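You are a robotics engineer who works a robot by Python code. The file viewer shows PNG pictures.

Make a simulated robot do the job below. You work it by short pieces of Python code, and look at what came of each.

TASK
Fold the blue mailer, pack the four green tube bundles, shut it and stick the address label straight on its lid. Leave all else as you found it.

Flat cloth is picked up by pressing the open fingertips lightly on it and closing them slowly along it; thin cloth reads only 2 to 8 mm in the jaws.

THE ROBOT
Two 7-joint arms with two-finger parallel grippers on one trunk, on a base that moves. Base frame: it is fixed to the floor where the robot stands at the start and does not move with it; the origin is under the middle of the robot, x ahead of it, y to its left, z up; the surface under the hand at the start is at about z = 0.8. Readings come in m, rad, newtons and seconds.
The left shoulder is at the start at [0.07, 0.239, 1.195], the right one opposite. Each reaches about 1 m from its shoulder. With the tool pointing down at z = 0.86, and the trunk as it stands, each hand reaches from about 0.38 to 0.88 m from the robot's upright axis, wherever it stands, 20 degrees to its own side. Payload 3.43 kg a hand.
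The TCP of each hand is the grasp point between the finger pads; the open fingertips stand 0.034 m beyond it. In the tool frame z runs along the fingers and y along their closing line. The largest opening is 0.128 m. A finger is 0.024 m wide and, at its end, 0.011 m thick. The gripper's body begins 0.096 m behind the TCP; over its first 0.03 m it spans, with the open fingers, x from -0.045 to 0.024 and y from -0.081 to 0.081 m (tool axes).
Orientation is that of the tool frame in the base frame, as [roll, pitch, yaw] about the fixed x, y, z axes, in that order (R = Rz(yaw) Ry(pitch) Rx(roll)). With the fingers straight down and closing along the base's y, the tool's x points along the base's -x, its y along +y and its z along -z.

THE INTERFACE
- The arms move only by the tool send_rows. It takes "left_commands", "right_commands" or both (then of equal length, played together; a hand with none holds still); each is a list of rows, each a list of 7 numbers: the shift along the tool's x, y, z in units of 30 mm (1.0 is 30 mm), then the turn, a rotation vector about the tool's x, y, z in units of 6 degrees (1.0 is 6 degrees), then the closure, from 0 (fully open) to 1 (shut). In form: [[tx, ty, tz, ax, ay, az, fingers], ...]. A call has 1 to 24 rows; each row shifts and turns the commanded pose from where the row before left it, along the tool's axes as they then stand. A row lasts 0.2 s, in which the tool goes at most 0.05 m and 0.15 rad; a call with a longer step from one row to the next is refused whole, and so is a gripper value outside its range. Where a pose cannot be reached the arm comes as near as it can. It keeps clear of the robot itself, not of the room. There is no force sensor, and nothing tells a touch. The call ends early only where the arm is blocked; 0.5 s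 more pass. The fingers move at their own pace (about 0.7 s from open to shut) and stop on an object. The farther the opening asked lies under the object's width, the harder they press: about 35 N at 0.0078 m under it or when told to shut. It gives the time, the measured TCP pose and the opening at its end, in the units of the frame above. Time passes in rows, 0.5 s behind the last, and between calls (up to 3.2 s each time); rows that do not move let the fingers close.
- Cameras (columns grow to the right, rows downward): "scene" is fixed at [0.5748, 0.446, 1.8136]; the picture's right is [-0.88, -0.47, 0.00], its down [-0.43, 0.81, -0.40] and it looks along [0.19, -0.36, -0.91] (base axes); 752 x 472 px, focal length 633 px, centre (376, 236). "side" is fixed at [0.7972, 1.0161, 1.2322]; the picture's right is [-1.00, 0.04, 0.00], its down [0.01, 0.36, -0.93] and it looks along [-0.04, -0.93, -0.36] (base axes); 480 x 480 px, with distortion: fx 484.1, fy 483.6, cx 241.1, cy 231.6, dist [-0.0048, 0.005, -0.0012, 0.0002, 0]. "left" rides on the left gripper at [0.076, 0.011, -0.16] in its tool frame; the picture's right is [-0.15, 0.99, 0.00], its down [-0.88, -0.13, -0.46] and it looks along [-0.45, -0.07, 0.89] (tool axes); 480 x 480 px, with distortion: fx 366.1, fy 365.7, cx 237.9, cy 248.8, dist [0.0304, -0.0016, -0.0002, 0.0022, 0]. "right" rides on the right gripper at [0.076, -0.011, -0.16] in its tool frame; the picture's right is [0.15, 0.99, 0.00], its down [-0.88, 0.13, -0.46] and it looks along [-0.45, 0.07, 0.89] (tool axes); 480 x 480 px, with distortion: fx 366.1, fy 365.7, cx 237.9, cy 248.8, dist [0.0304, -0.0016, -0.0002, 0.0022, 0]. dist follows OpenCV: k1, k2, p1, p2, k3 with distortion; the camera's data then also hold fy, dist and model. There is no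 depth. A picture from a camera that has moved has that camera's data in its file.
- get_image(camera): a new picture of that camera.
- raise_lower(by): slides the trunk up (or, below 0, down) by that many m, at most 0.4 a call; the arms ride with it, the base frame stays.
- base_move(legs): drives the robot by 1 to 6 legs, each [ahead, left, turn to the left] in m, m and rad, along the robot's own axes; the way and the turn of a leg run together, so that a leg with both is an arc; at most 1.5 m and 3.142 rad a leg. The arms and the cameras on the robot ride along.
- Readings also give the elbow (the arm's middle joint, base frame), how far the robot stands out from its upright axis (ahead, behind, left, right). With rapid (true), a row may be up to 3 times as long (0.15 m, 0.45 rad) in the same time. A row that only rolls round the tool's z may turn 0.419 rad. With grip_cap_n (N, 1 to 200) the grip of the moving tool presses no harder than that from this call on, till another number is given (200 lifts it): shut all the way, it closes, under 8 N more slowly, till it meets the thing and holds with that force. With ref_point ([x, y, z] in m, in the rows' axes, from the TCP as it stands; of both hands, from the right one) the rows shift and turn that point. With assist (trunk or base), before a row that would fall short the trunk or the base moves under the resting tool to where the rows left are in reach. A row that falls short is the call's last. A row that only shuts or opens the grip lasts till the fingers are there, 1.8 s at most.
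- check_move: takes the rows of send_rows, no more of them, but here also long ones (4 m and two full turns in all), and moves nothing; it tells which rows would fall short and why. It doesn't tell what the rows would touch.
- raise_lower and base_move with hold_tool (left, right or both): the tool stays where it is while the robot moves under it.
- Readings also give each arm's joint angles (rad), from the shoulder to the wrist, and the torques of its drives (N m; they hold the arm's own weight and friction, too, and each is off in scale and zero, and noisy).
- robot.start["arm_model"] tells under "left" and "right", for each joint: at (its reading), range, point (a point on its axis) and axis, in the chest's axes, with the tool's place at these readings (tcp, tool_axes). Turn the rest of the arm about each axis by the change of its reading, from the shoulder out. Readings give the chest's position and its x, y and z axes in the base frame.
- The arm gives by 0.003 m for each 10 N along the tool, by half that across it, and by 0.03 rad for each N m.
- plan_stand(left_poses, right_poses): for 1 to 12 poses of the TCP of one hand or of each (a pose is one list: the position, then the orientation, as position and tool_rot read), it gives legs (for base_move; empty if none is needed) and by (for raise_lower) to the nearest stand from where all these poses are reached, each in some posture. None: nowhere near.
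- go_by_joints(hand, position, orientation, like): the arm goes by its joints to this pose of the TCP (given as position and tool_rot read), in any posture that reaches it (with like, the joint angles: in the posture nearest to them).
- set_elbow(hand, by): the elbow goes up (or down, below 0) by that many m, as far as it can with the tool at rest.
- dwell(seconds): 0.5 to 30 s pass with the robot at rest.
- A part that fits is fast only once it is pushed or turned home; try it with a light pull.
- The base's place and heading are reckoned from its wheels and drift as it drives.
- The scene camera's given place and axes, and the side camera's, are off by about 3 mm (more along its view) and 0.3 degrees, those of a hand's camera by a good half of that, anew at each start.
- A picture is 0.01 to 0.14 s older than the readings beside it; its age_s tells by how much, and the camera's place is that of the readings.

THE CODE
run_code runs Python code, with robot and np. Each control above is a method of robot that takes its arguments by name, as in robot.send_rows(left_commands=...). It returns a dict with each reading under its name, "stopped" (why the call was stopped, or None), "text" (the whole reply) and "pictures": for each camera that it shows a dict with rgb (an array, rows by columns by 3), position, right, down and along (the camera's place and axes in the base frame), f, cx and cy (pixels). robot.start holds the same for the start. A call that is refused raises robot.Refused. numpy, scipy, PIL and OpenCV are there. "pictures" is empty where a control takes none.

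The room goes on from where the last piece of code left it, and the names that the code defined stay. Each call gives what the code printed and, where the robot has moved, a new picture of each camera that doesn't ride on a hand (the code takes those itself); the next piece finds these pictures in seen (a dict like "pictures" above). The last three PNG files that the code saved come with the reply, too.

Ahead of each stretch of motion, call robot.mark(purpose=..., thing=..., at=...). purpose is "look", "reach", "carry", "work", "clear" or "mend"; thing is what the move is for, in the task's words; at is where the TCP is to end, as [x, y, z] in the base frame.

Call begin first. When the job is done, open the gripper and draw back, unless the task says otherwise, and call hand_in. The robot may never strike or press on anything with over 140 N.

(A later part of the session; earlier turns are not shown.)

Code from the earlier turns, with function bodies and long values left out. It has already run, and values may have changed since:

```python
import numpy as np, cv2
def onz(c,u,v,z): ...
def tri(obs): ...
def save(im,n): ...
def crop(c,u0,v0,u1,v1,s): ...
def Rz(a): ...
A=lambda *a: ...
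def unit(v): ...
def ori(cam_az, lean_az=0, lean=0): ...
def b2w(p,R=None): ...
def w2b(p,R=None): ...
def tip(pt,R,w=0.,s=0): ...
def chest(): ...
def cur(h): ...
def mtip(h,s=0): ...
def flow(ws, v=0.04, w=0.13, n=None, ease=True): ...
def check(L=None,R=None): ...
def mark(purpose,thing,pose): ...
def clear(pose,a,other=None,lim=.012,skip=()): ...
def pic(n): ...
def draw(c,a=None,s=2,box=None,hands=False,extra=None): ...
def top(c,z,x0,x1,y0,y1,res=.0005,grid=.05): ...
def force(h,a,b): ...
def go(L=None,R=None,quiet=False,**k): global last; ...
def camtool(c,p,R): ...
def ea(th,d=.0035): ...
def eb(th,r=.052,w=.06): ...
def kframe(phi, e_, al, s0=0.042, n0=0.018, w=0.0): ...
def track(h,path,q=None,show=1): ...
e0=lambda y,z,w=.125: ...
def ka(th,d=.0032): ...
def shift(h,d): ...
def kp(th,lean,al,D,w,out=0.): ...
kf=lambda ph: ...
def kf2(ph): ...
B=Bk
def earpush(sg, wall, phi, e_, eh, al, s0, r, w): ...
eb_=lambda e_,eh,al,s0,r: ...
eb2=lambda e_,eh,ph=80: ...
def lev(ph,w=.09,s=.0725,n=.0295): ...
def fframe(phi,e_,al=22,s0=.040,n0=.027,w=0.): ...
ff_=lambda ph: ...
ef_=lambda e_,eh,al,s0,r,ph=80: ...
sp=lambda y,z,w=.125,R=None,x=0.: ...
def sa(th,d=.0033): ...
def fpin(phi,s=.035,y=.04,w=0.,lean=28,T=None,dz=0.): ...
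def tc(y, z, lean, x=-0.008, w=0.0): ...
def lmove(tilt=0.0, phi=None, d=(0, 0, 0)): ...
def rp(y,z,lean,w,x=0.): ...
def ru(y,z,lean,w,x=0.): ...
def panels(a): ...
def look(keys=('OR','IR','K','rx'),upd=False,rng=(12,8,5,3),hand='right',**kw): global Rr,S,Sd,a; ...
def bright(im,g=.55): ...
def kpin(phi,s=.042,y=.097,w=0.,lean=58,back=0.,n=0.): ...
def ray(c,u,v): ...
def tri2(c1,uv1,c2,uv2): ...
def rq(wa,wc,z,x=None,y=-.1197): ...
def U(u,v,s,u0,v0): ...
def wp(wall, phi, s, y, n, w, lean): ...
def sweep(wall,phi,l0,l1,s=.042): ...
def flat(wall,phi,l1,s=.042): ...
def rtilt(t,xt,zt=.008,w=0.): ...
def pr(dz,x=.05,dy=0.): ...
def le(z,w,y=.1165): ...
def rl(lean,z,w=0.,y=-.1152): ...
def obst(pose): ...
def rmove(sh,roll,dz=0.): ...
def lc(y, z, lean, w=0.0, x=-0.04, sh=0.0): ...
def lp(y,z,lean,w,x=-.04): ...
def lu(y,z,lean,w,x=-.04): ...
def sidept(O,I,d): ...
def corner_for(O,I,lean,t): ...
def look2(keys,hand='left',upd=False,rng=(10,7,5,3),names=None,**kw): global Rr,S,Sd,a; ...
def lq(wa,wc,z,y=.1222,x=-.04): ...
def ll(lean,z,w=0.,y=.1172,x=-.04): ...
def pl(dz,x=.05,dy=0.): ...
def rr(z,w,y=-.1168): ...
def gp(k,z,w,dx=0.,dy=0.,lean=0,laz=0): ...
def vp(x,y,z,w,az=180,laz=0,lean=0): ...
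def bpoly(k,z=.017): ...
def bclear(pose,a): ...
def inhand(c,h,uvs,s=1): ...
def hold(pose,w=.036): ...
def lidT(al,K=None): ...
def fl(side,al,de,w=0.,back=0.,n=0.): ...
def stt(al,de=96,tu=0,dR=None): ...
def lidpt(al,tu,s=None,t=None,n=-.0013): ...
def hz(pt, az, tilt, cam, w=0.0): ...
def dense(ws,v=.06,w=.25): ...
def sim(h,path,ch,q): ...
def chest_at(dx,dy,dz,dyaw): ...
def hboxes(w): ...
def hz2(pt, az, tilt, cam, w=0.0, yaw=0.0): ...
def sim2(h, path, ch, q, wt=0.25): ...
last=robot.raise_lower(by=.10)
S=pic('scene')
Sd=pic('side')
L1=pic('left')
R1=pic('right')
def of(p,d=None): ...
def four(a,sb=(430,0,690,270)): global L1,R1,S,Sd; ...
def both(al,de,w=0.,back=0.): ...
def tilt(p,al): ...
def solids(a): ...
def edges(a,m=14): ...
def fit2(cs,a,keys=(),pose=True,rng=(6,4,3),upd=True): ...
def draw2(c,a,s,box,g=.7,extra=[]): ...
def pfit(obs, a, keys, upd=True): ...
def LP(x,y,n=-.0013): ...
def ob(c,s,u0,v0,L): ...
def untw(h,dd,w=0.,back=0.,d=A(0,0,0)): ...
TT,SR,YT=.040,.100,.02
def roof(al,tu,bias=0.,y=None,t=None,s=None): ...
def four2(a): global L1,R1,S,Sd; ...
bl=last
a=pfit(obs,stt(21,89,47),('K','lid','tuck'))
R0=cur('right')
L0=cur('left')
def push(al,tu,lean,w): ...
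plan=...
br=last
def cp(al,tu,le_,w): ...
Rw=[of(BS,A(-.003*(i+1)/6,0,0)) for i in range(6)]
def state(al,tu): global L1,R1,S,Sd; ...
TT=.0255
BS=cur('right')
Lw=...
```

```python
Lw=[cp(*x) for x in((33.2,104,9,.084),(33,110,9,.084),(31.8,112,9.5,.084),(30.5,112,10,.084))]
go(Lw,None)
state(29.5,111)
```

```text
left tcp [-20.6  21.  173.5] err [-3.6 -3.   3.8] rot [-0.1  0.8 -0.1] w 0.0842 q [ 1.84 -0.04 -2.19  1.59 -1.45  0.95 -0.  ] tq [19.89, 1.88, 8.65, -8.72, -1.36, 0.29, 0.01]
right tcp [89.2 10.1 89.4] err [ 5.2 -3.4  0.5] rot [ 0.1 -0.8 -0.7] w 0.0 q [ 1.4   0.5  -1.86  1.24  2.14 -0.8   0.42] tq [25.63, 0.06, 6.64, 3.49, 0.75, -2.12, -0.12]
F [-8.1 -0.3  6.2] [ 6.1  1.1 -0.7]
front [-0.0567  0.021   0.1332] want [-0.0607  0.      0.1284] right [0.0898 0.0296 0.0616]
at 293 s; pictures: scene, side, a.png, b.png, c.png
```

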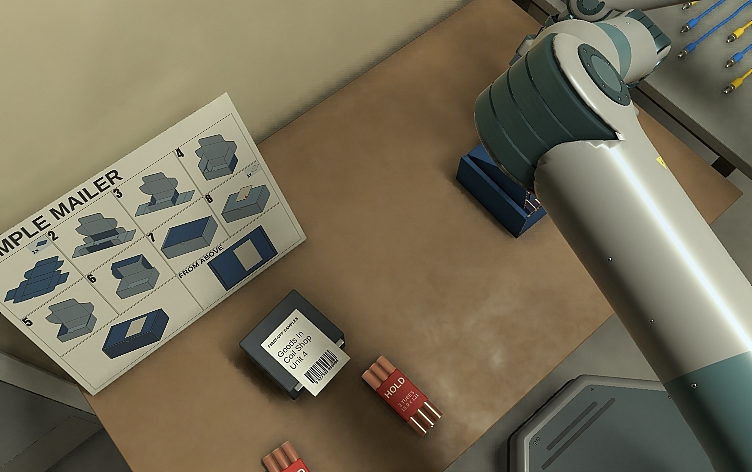

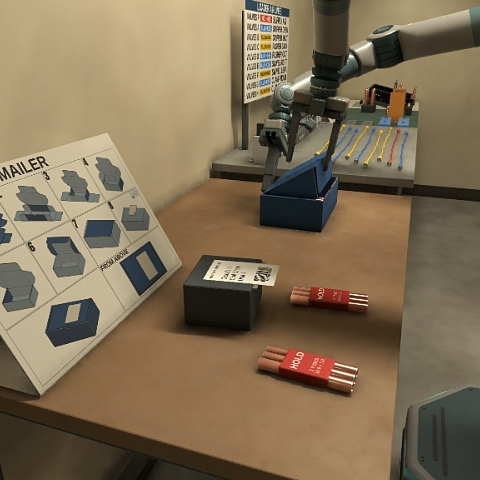

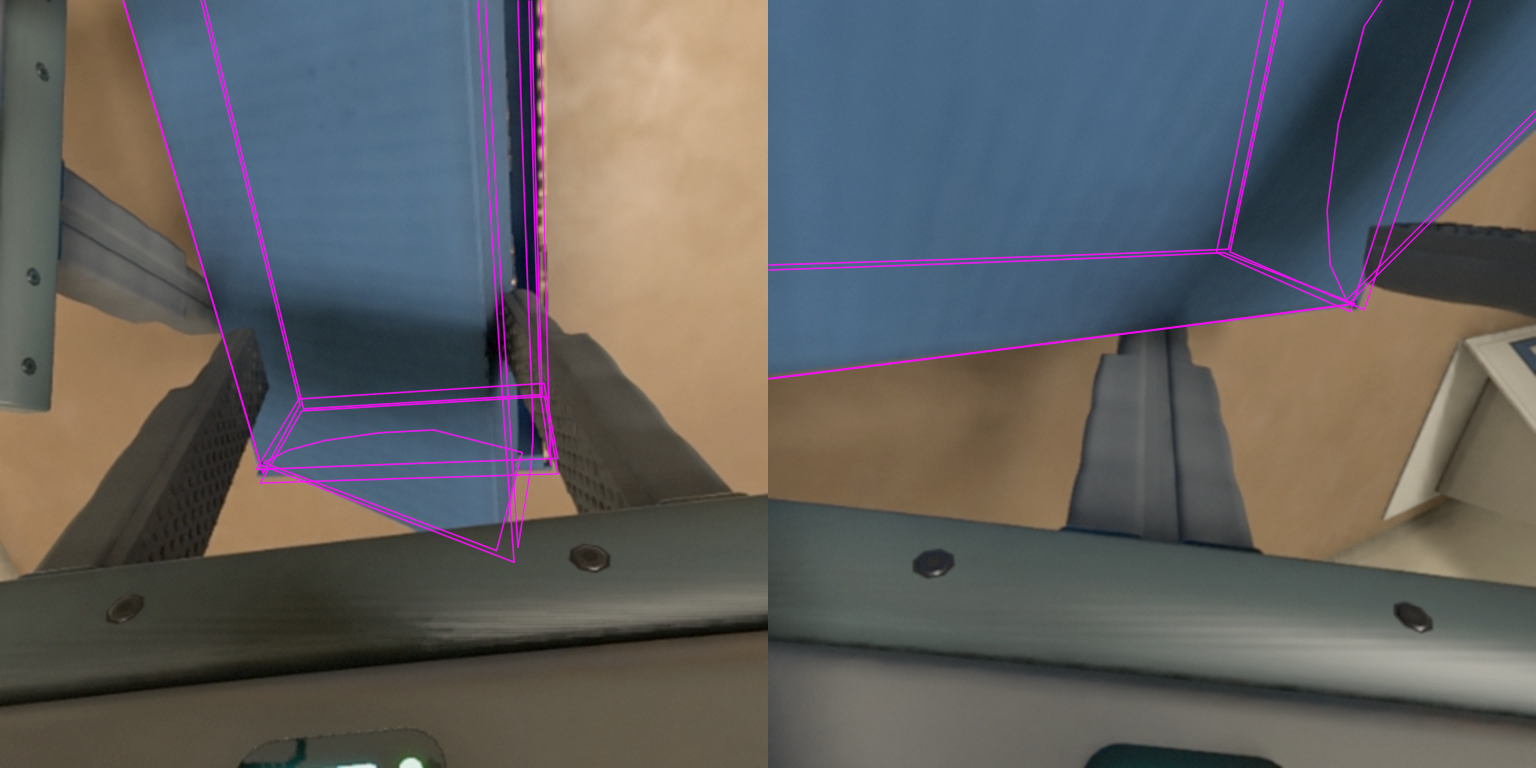

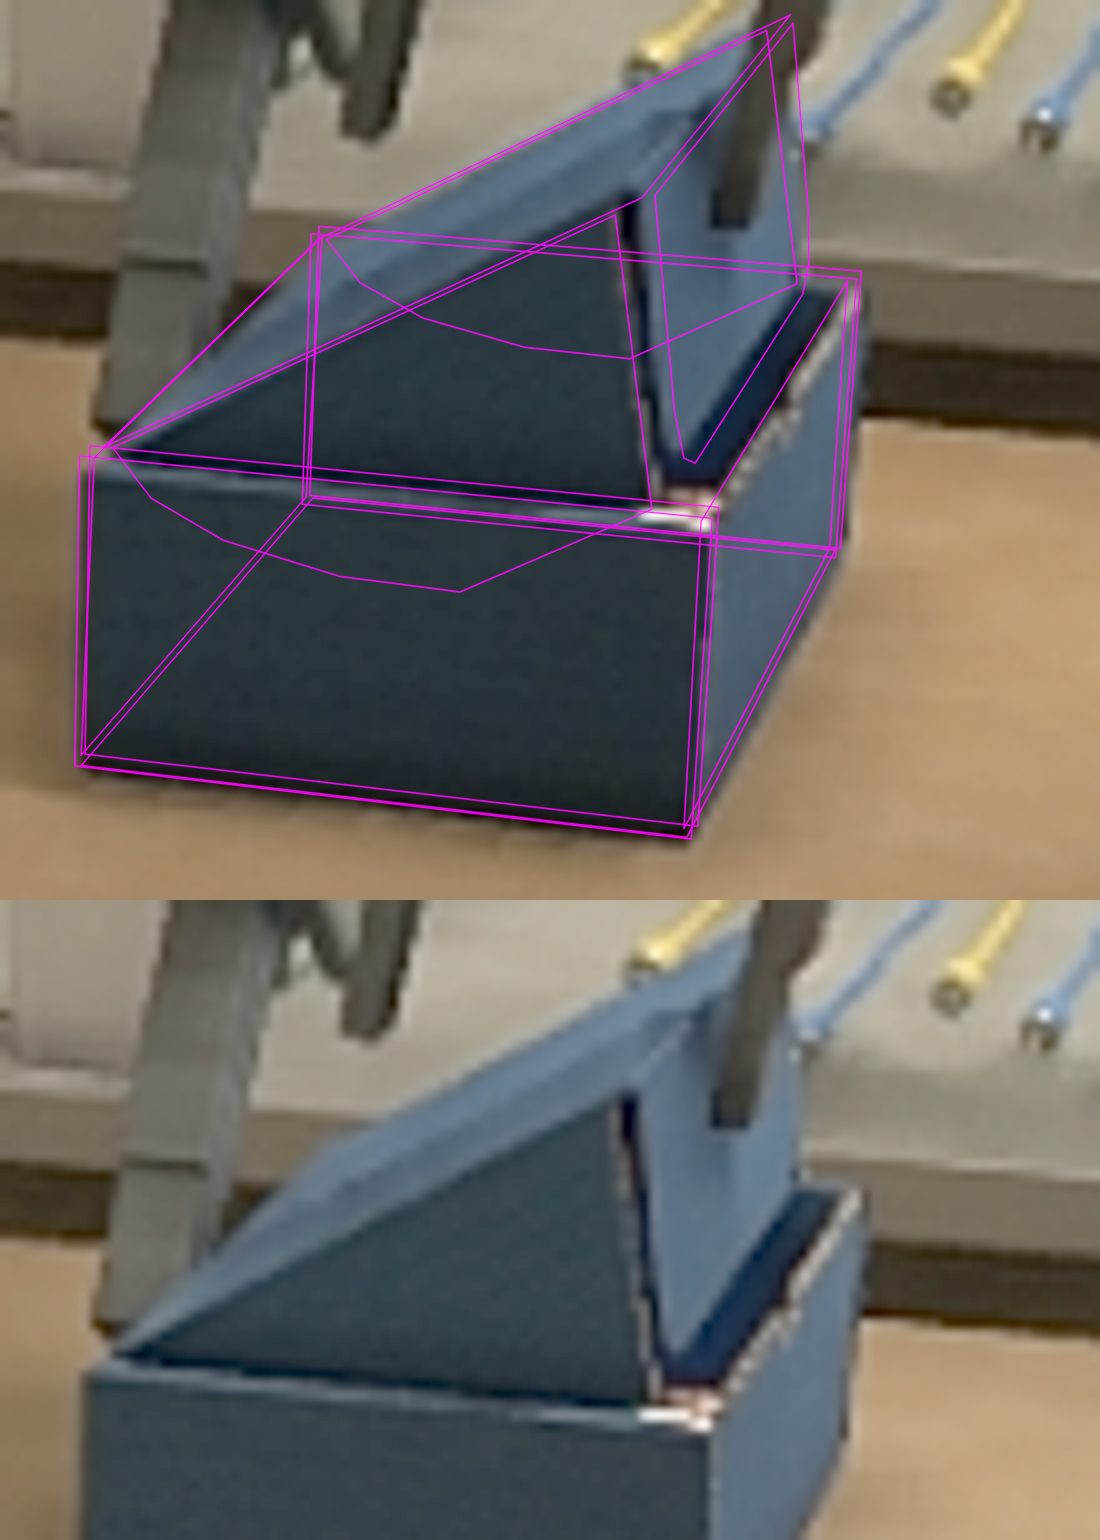

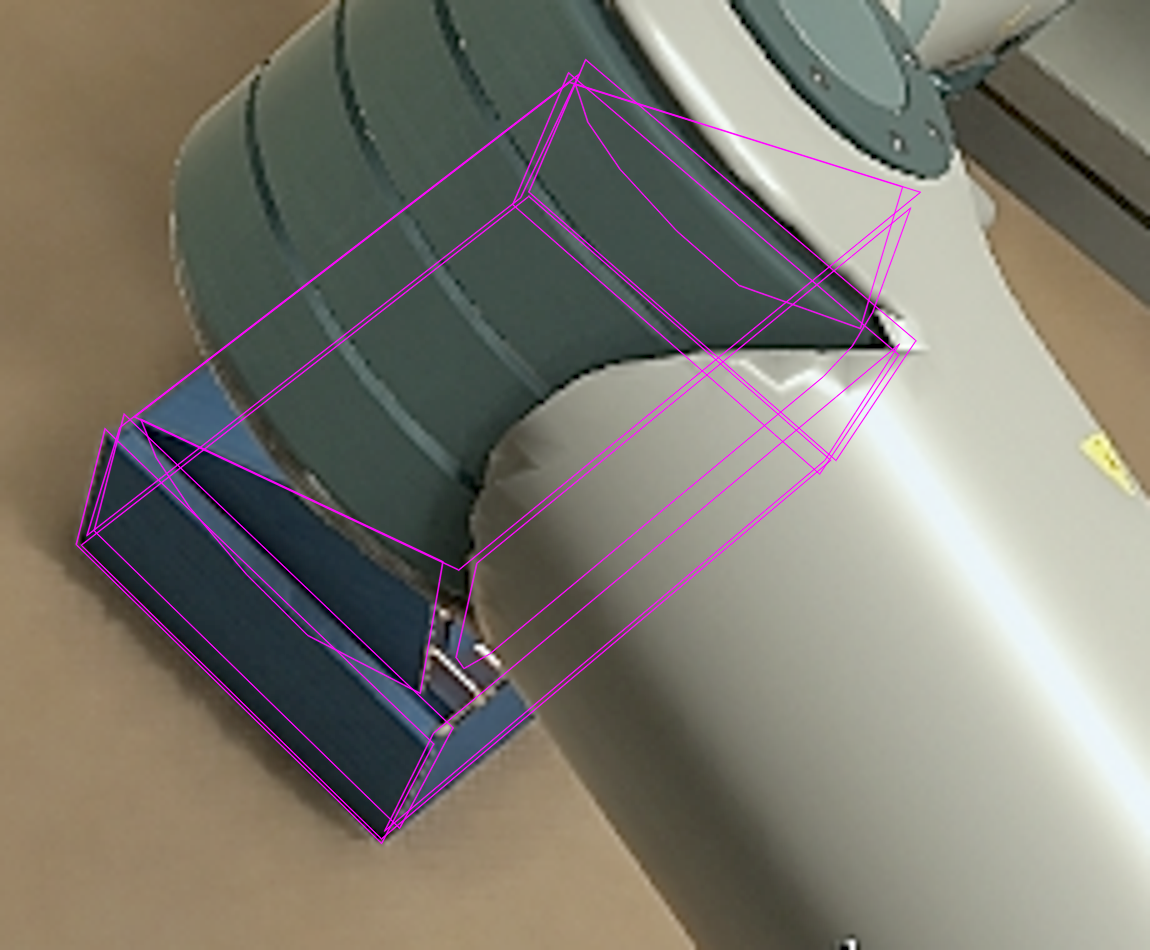

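```python
Lw=[cp(*x) for x in((27.5,108.5,10,.084),(23.5,105,10,.084),(19.5,101,10,.084),(16,97,10,.084),(14,94,10,.084))]
go(Lw,None,quiet=True)
state(15,97)
print(mtip('left',-1))
```

```text
F [-5.8  0.8  5.4] [ 4.2  1.1 -0.3]
front [-0.0725  0.0208  0.0926] want [-0.0748  0.      0.0934] right [0.0874 0.029  0.0615]
[0.01062995 0.02051173 0.10651302]
at 295 s; pictures: scene, side, a.png, b.png, c.png
```

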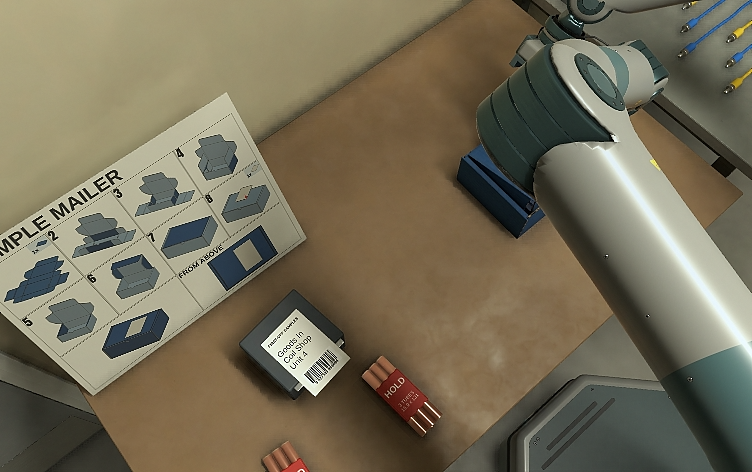

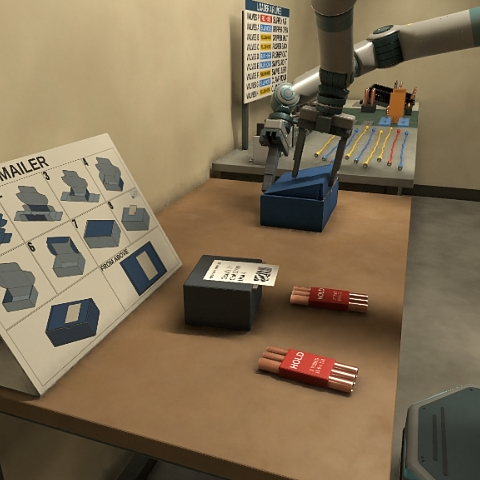

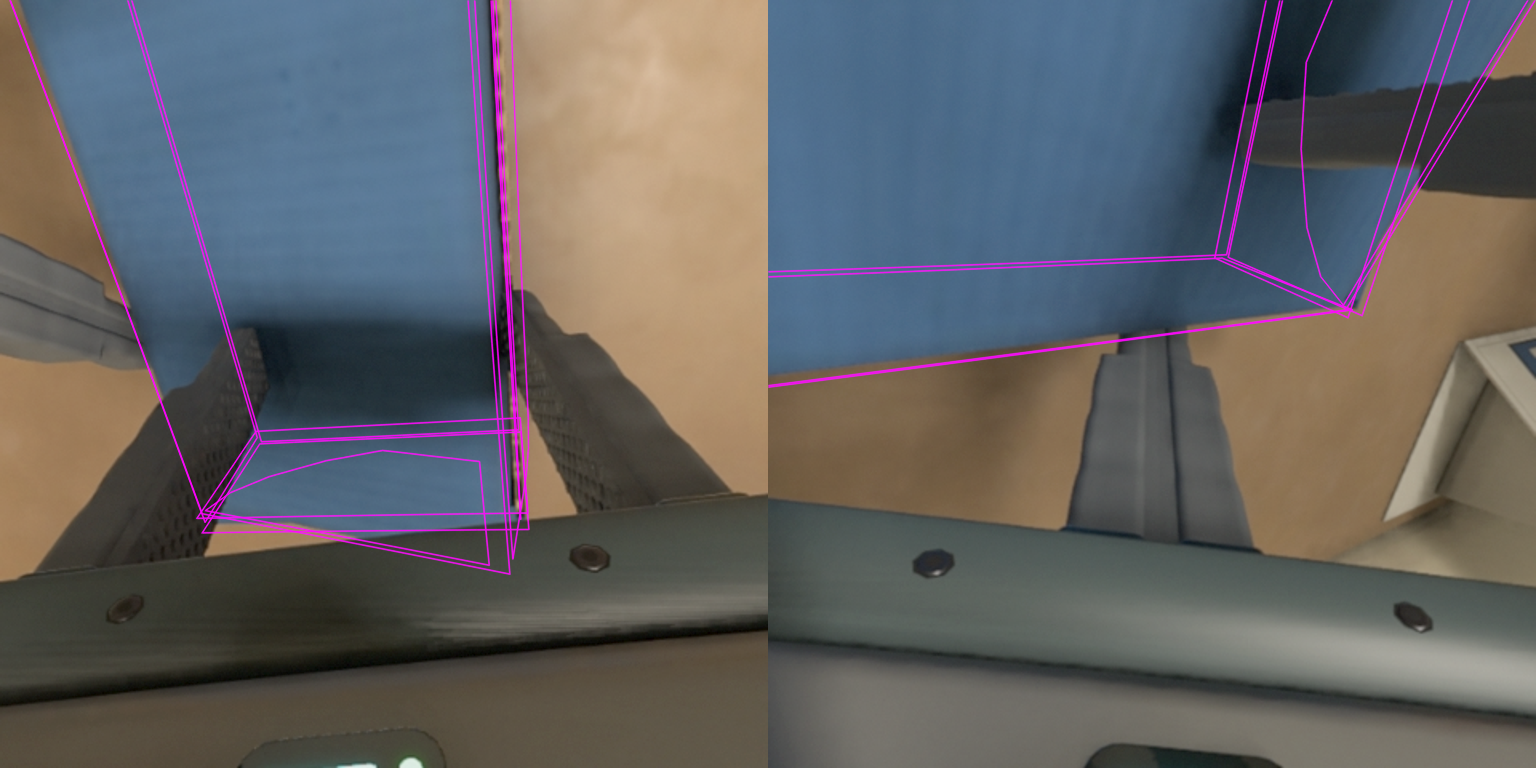

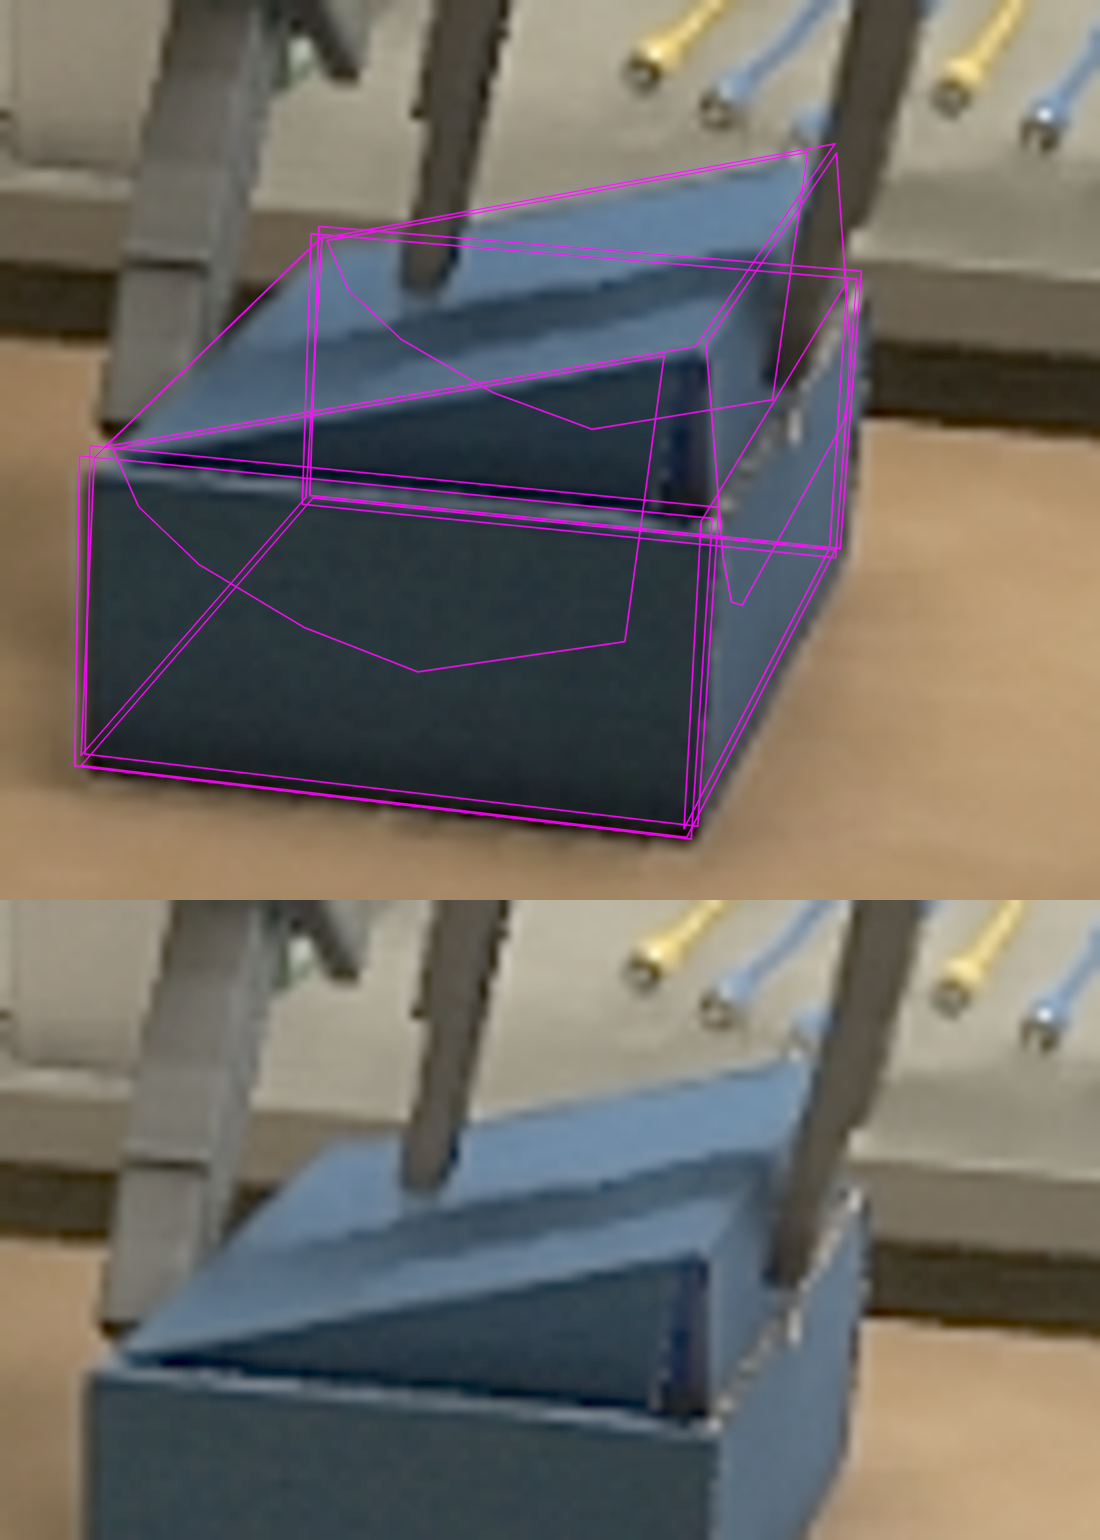

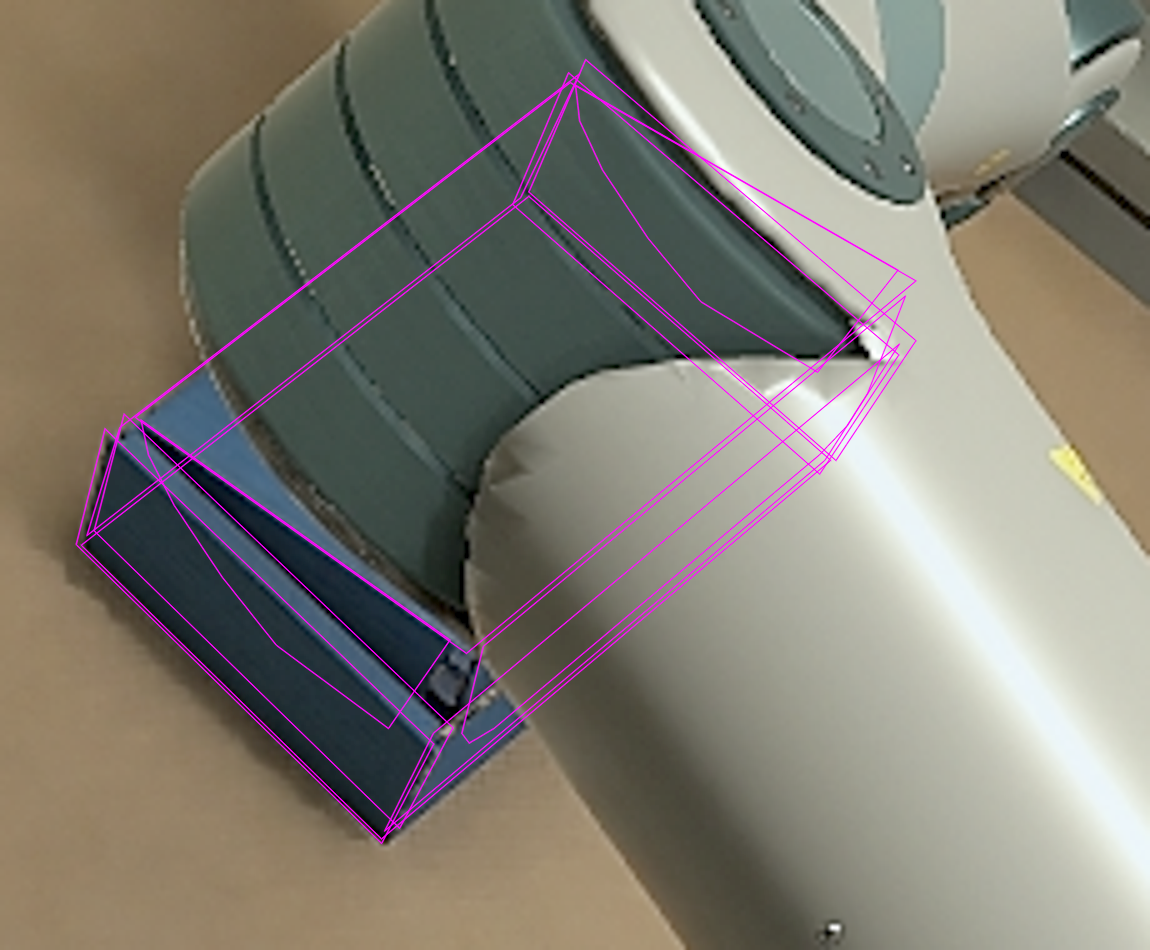

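```python
L0=cur('left')
Lw=[of(L0,A(x,0,z)) for x,z in((-.009,.001),(-.022,.002),(-.033,.001),(-.036,-.007),(-.0375,-.016),(-.0385,-.024),(-.039,-.030))]
BS=cur('right');Rw=[of(BS,A(.0015,0,0)),of(BS,A(.003,0,0))]
mark('work','blue mailer lid',Lw[-1])
go(Lw,Rw)
state(0,90);print(mtip('left',-1))
```

```text
left tcp [-74.5  19.9 103.4] err [-0.9 -4.1  3.3] rot [-0.  -0.4 -0.1] w 0.0838 q [ 1.74 -0.07 -2.23  1.71 -1.69  0.92  0.26] tq [17.22, -0.6, 10.29, -2.71, 0.6, -0.04, -0.03]
right tcp [87.6 12.1 88.4] err [ 0.6 -1.4 -0.5] rot [-0.   0.  -0.2] w 0.0 q [ 1.4   0.5  -1.86  1.23  2.15 -0.82  0.41] tq [30.27, 0.38, 8.71, 0.02, 0.16, 0.1, -0.18]
F [ 2.9 -0.2  3.7] [-2.7  0.5 -1.2]
front [-0.1096  0.02    0.0624] want [-0.0763  0.      0.0543] right [0.0877 0.0316 0.0605]
[-0.027146    0.01982139  0.07752603]
at 296 s; pictures: scene, side, a.png, b.png, c.png
```

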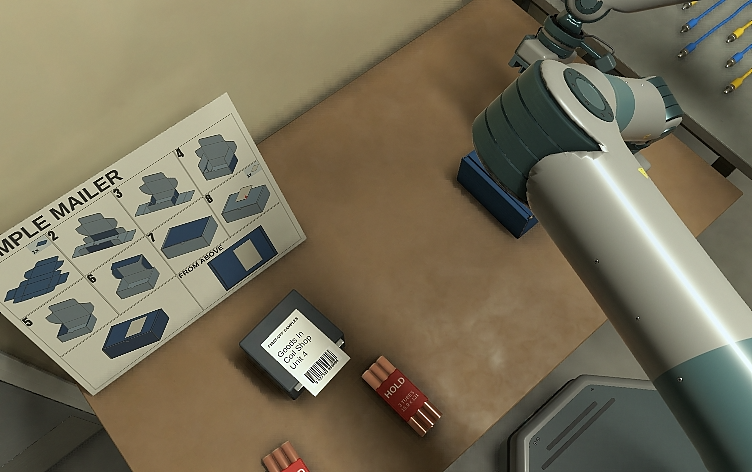

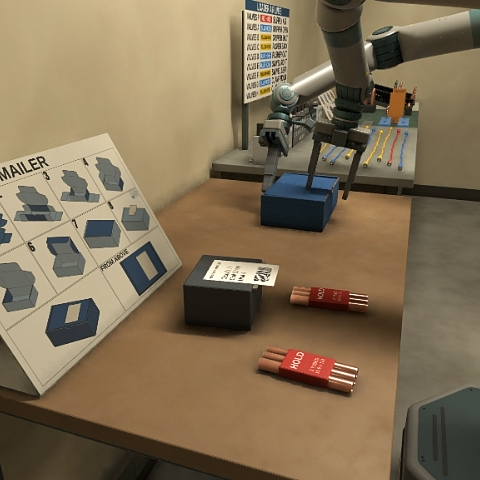

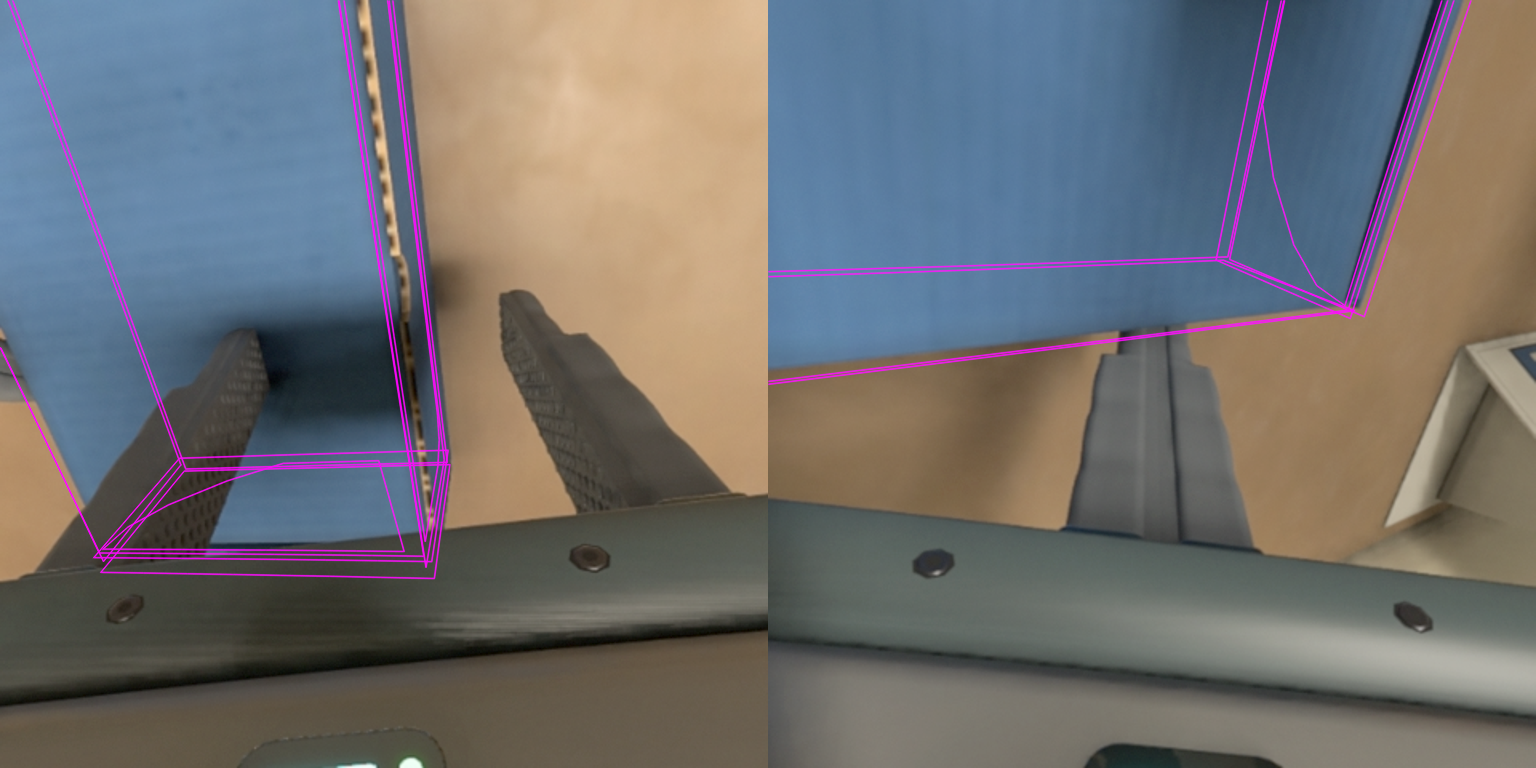

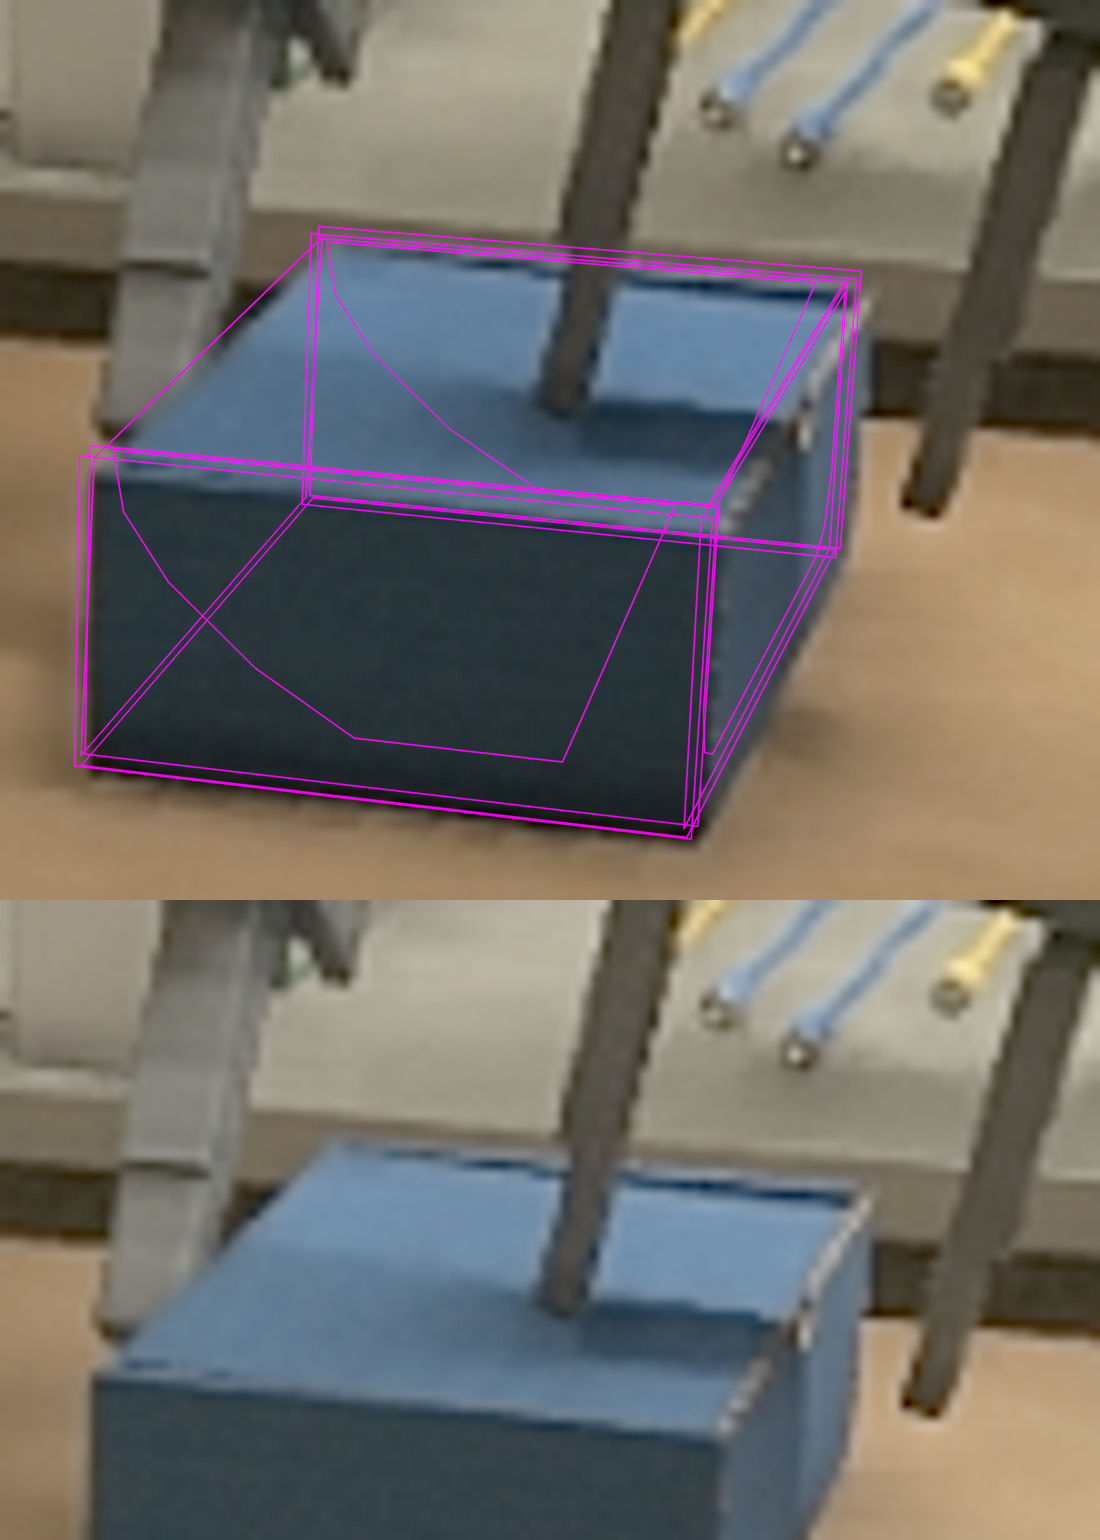

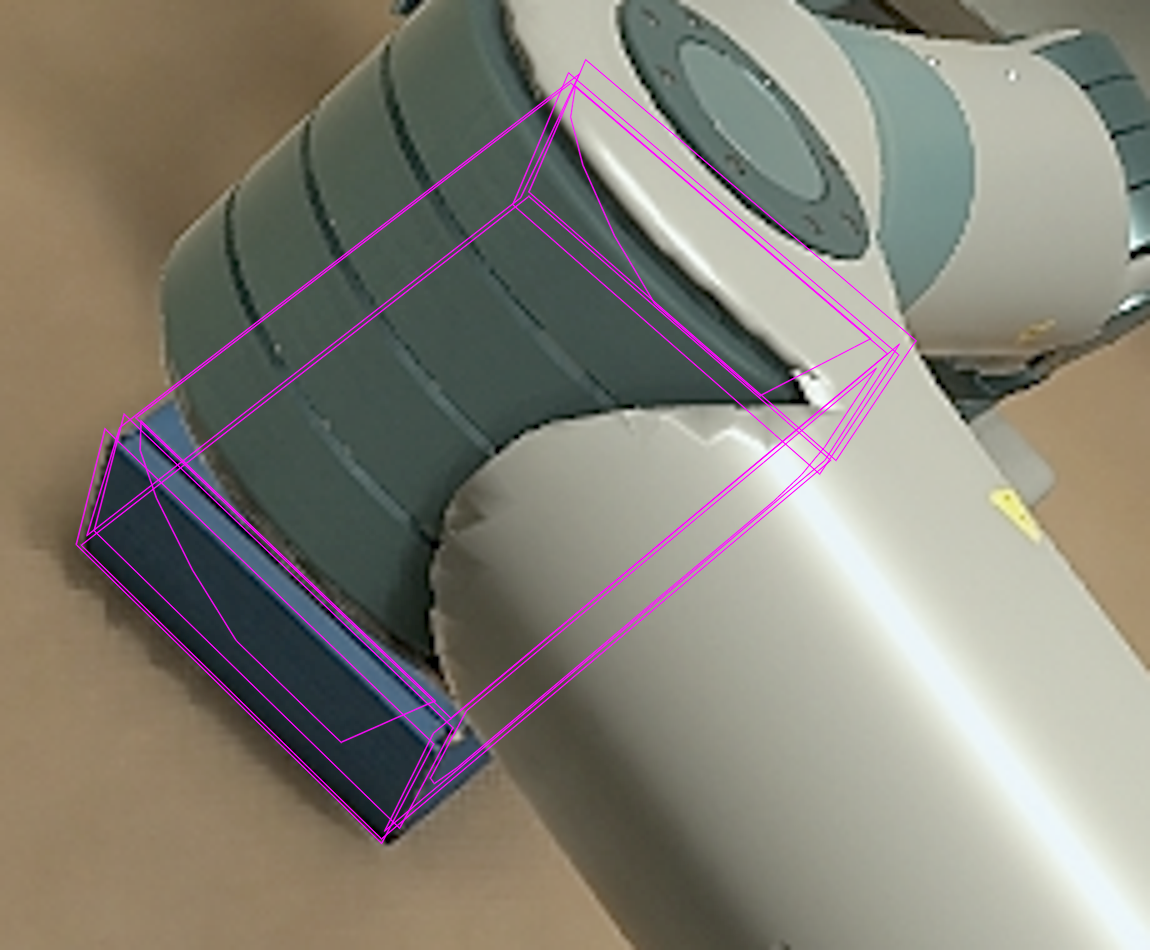

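```python
save(crop(S,230,280,370,410,8),'a.png');save(bright(crop(Sd,175,240,295,340,9),.7),'b.png')
save(bright(crop(S,80,200,310,390,5),.9),'c.png')
```

```text
at 296 s; pictures: a.png, b.png, c.png
```

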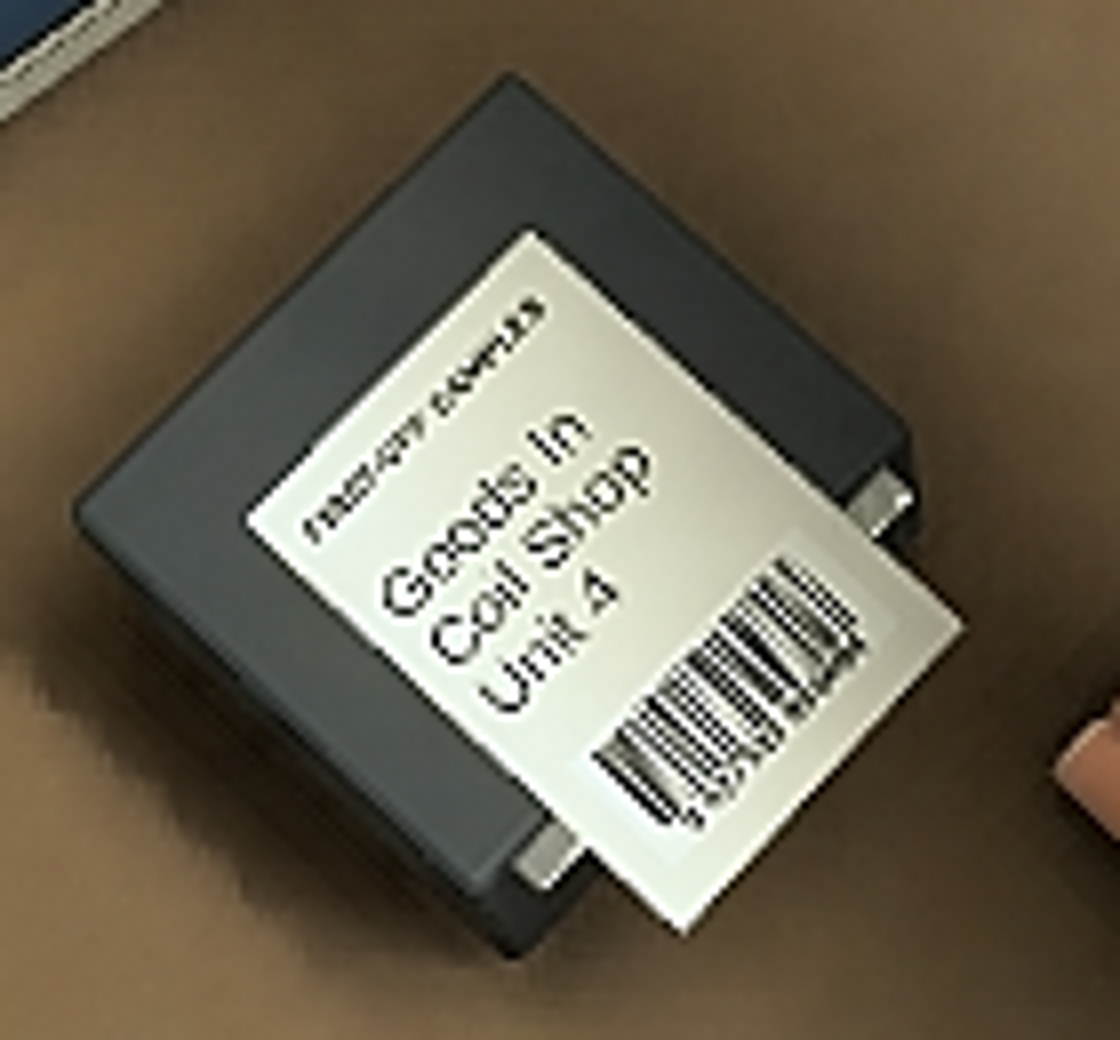

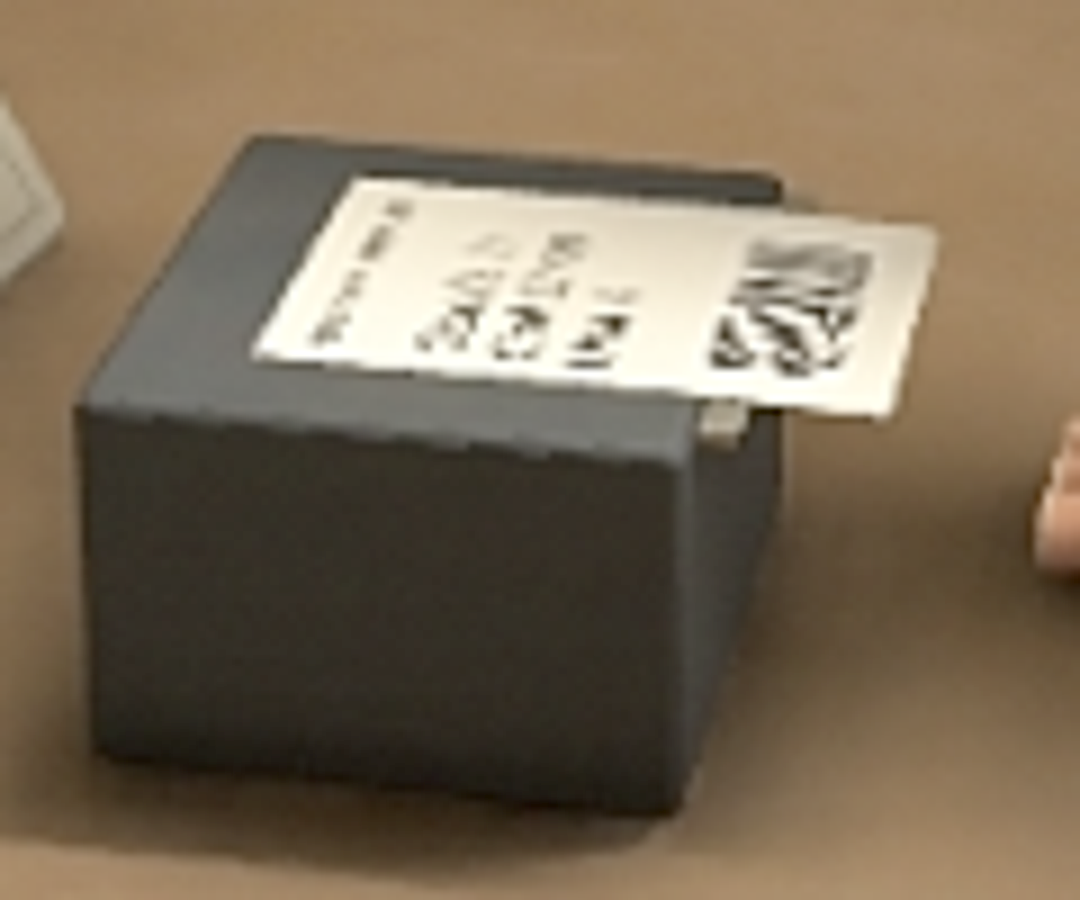

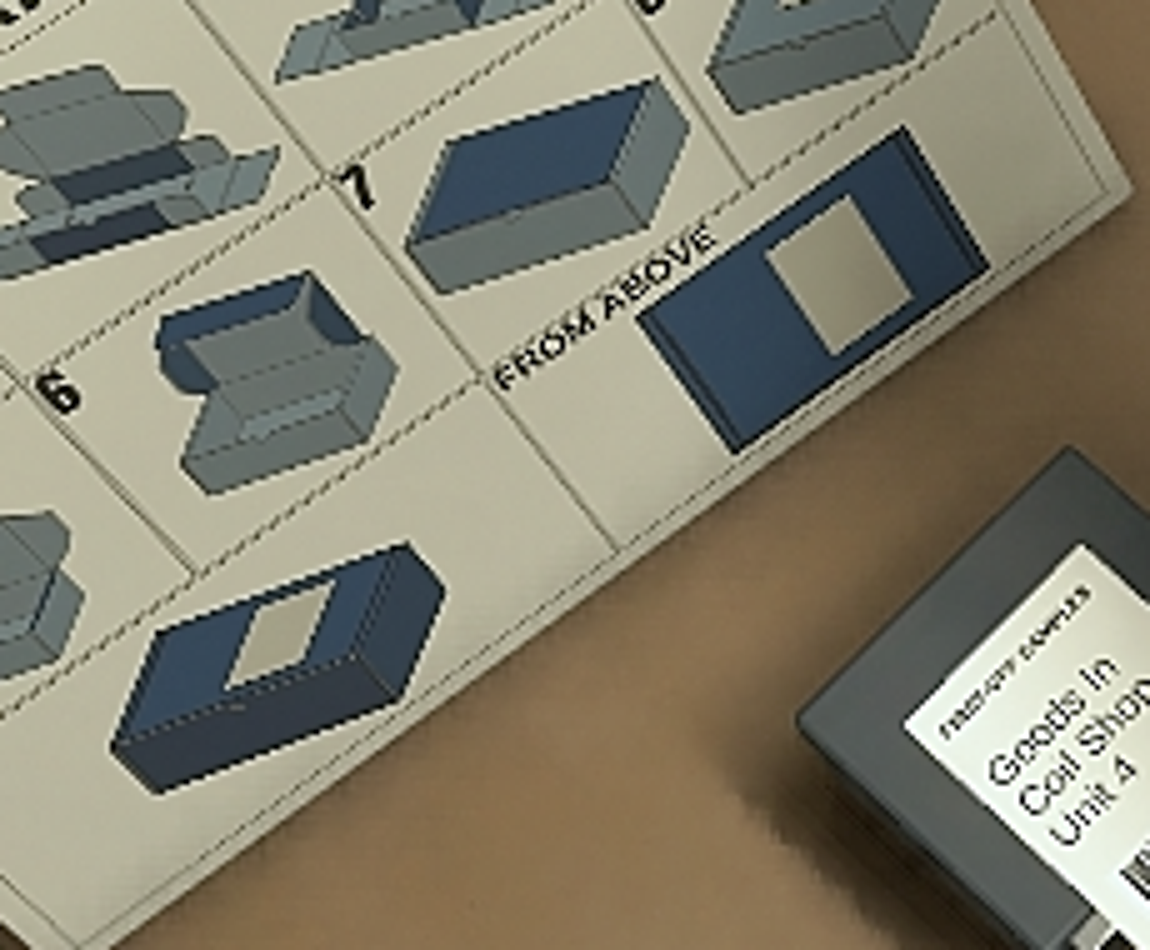

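```python
def t2(a_,b_): return tri([(S,230+a_[0]/8-.5,280+a_[1]/8-.5),(Sd,175+b_[0]/9-.5,240+b_[1]/9-.5)])
cs=[((684,936),(888,417)),((967,626),(940,229)),((530,228),(355,177)),((244,520),(252,355))]
LAB=np.array([t2(*c)[0] for c in cs]);print([np.round(t2(*c)[1],2) for c in cs]);LB=np.array([w2b(x) for x in LAB]);print(LB.round(4))
zl=LAB[:,2].mean();LAB=np.array([onz(S,230+c[0][0]/8-.5,280+c[0][1]/8-.5,zl) for c in cs]);LB=np.array([w2b(x) for x in LAB]);print(LB.round(4))
ax=unit(LB[2]+LB[3]-LB[0]-LB[1]);lyaw=np.degrees(np.arctan2(ax[1],ax[0]));print('yaw',lyaw,np.linalg.norm(LB[3]-LB[0]),np.linalg.norm(LB[1]-LB[0]))
Q=Rz(np.radians(lyaw));N0=(LB[0]+LB[1])/2
for nm,p in(('barL',onz(S,230+548/8-.5,280+890/8-.5,zl-.002)),('barR',onz(S,230+915/8-.5,280+497/8-.5,zl-.002)),('dispL',onz(S,230+478/8-.5,280+895/8-.5,zl)),('dispR',onz(S,230+910/8-.5,280+437/8-.5,zl))): print(nm,(Q.T@(w2b(p)-N0)*1000).round(1))
H=cv2.getPerspectiveTransform(np.float32([(637,317),(902,126),(989,266),(736,454)]),np.float32([(78,120),(78,-120),(-78,-120),(-78,120)]))
print(cv2.perspectiveTransform(np.float32([[(764,252),(848,194),(914,297),(834,356)]]),H).round(1))
print(w2b(chest()[0]),last['left_joint angles'],w2b(A(*last['left_elbow'])))
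```

```text
[array([[-0.2, -0.1],
       [ 0.2,  0.1]]), array([[-0.2, -0.1],
       [ 0.2,  0.1]]), array([[0., 0.],
       [0., 0.]]), array([[-0.,  0.],
       [ 0.,  0.]])]
[[-0.0777  0.5595  0.072 ]
 [-0.0672  0.4838  0.0725]
 [ 0.0469  0.499   0.0731]
 [ 0.0363  0.575   0.0728]]
[[-0.0781  0.5595  0.0726]
 [-0.0675  0.4838  0.0726]
 [ 0.047   0.4989  0.0726]
 [ 0.0363  0.575   0.0726]]
yaw 7.615199710496389 0.11551871945832874 0.0764570643553872
barL [24.5 48.9 -2. ]
barR [ 24.7 -50.   -2. ]
dispL [33.  58.2  0. ]
dispR [ 32.9 -57.5   0. ]
[[[ 58.5  17.6]
  [ 56.5 -58.2]
  [-58.7 -57.8]
  [-58.5  17.9]]]
[-0.61150436  0.10924657  0.4938    ] [1.745, -0.072, -2.227, 1.709, -1.689, 0.925, 0.264] [-0.12354593  0.28636816  0.5488    ]
at 296 s; pictures: none, as the robot has not moved
```

```python
save(bright(draw(Sd,None,7,(240,70,390,210),hands=True),.7),'a.png')
save(top(S,.016,-.30,.12,.38,.80,.0005),'b.png');save(top(Sd,.016,-.30,.12,.38,.80,.0005),'c.png')
```

```text
at 296 s; pictures: a.png, b.png, c.png
```

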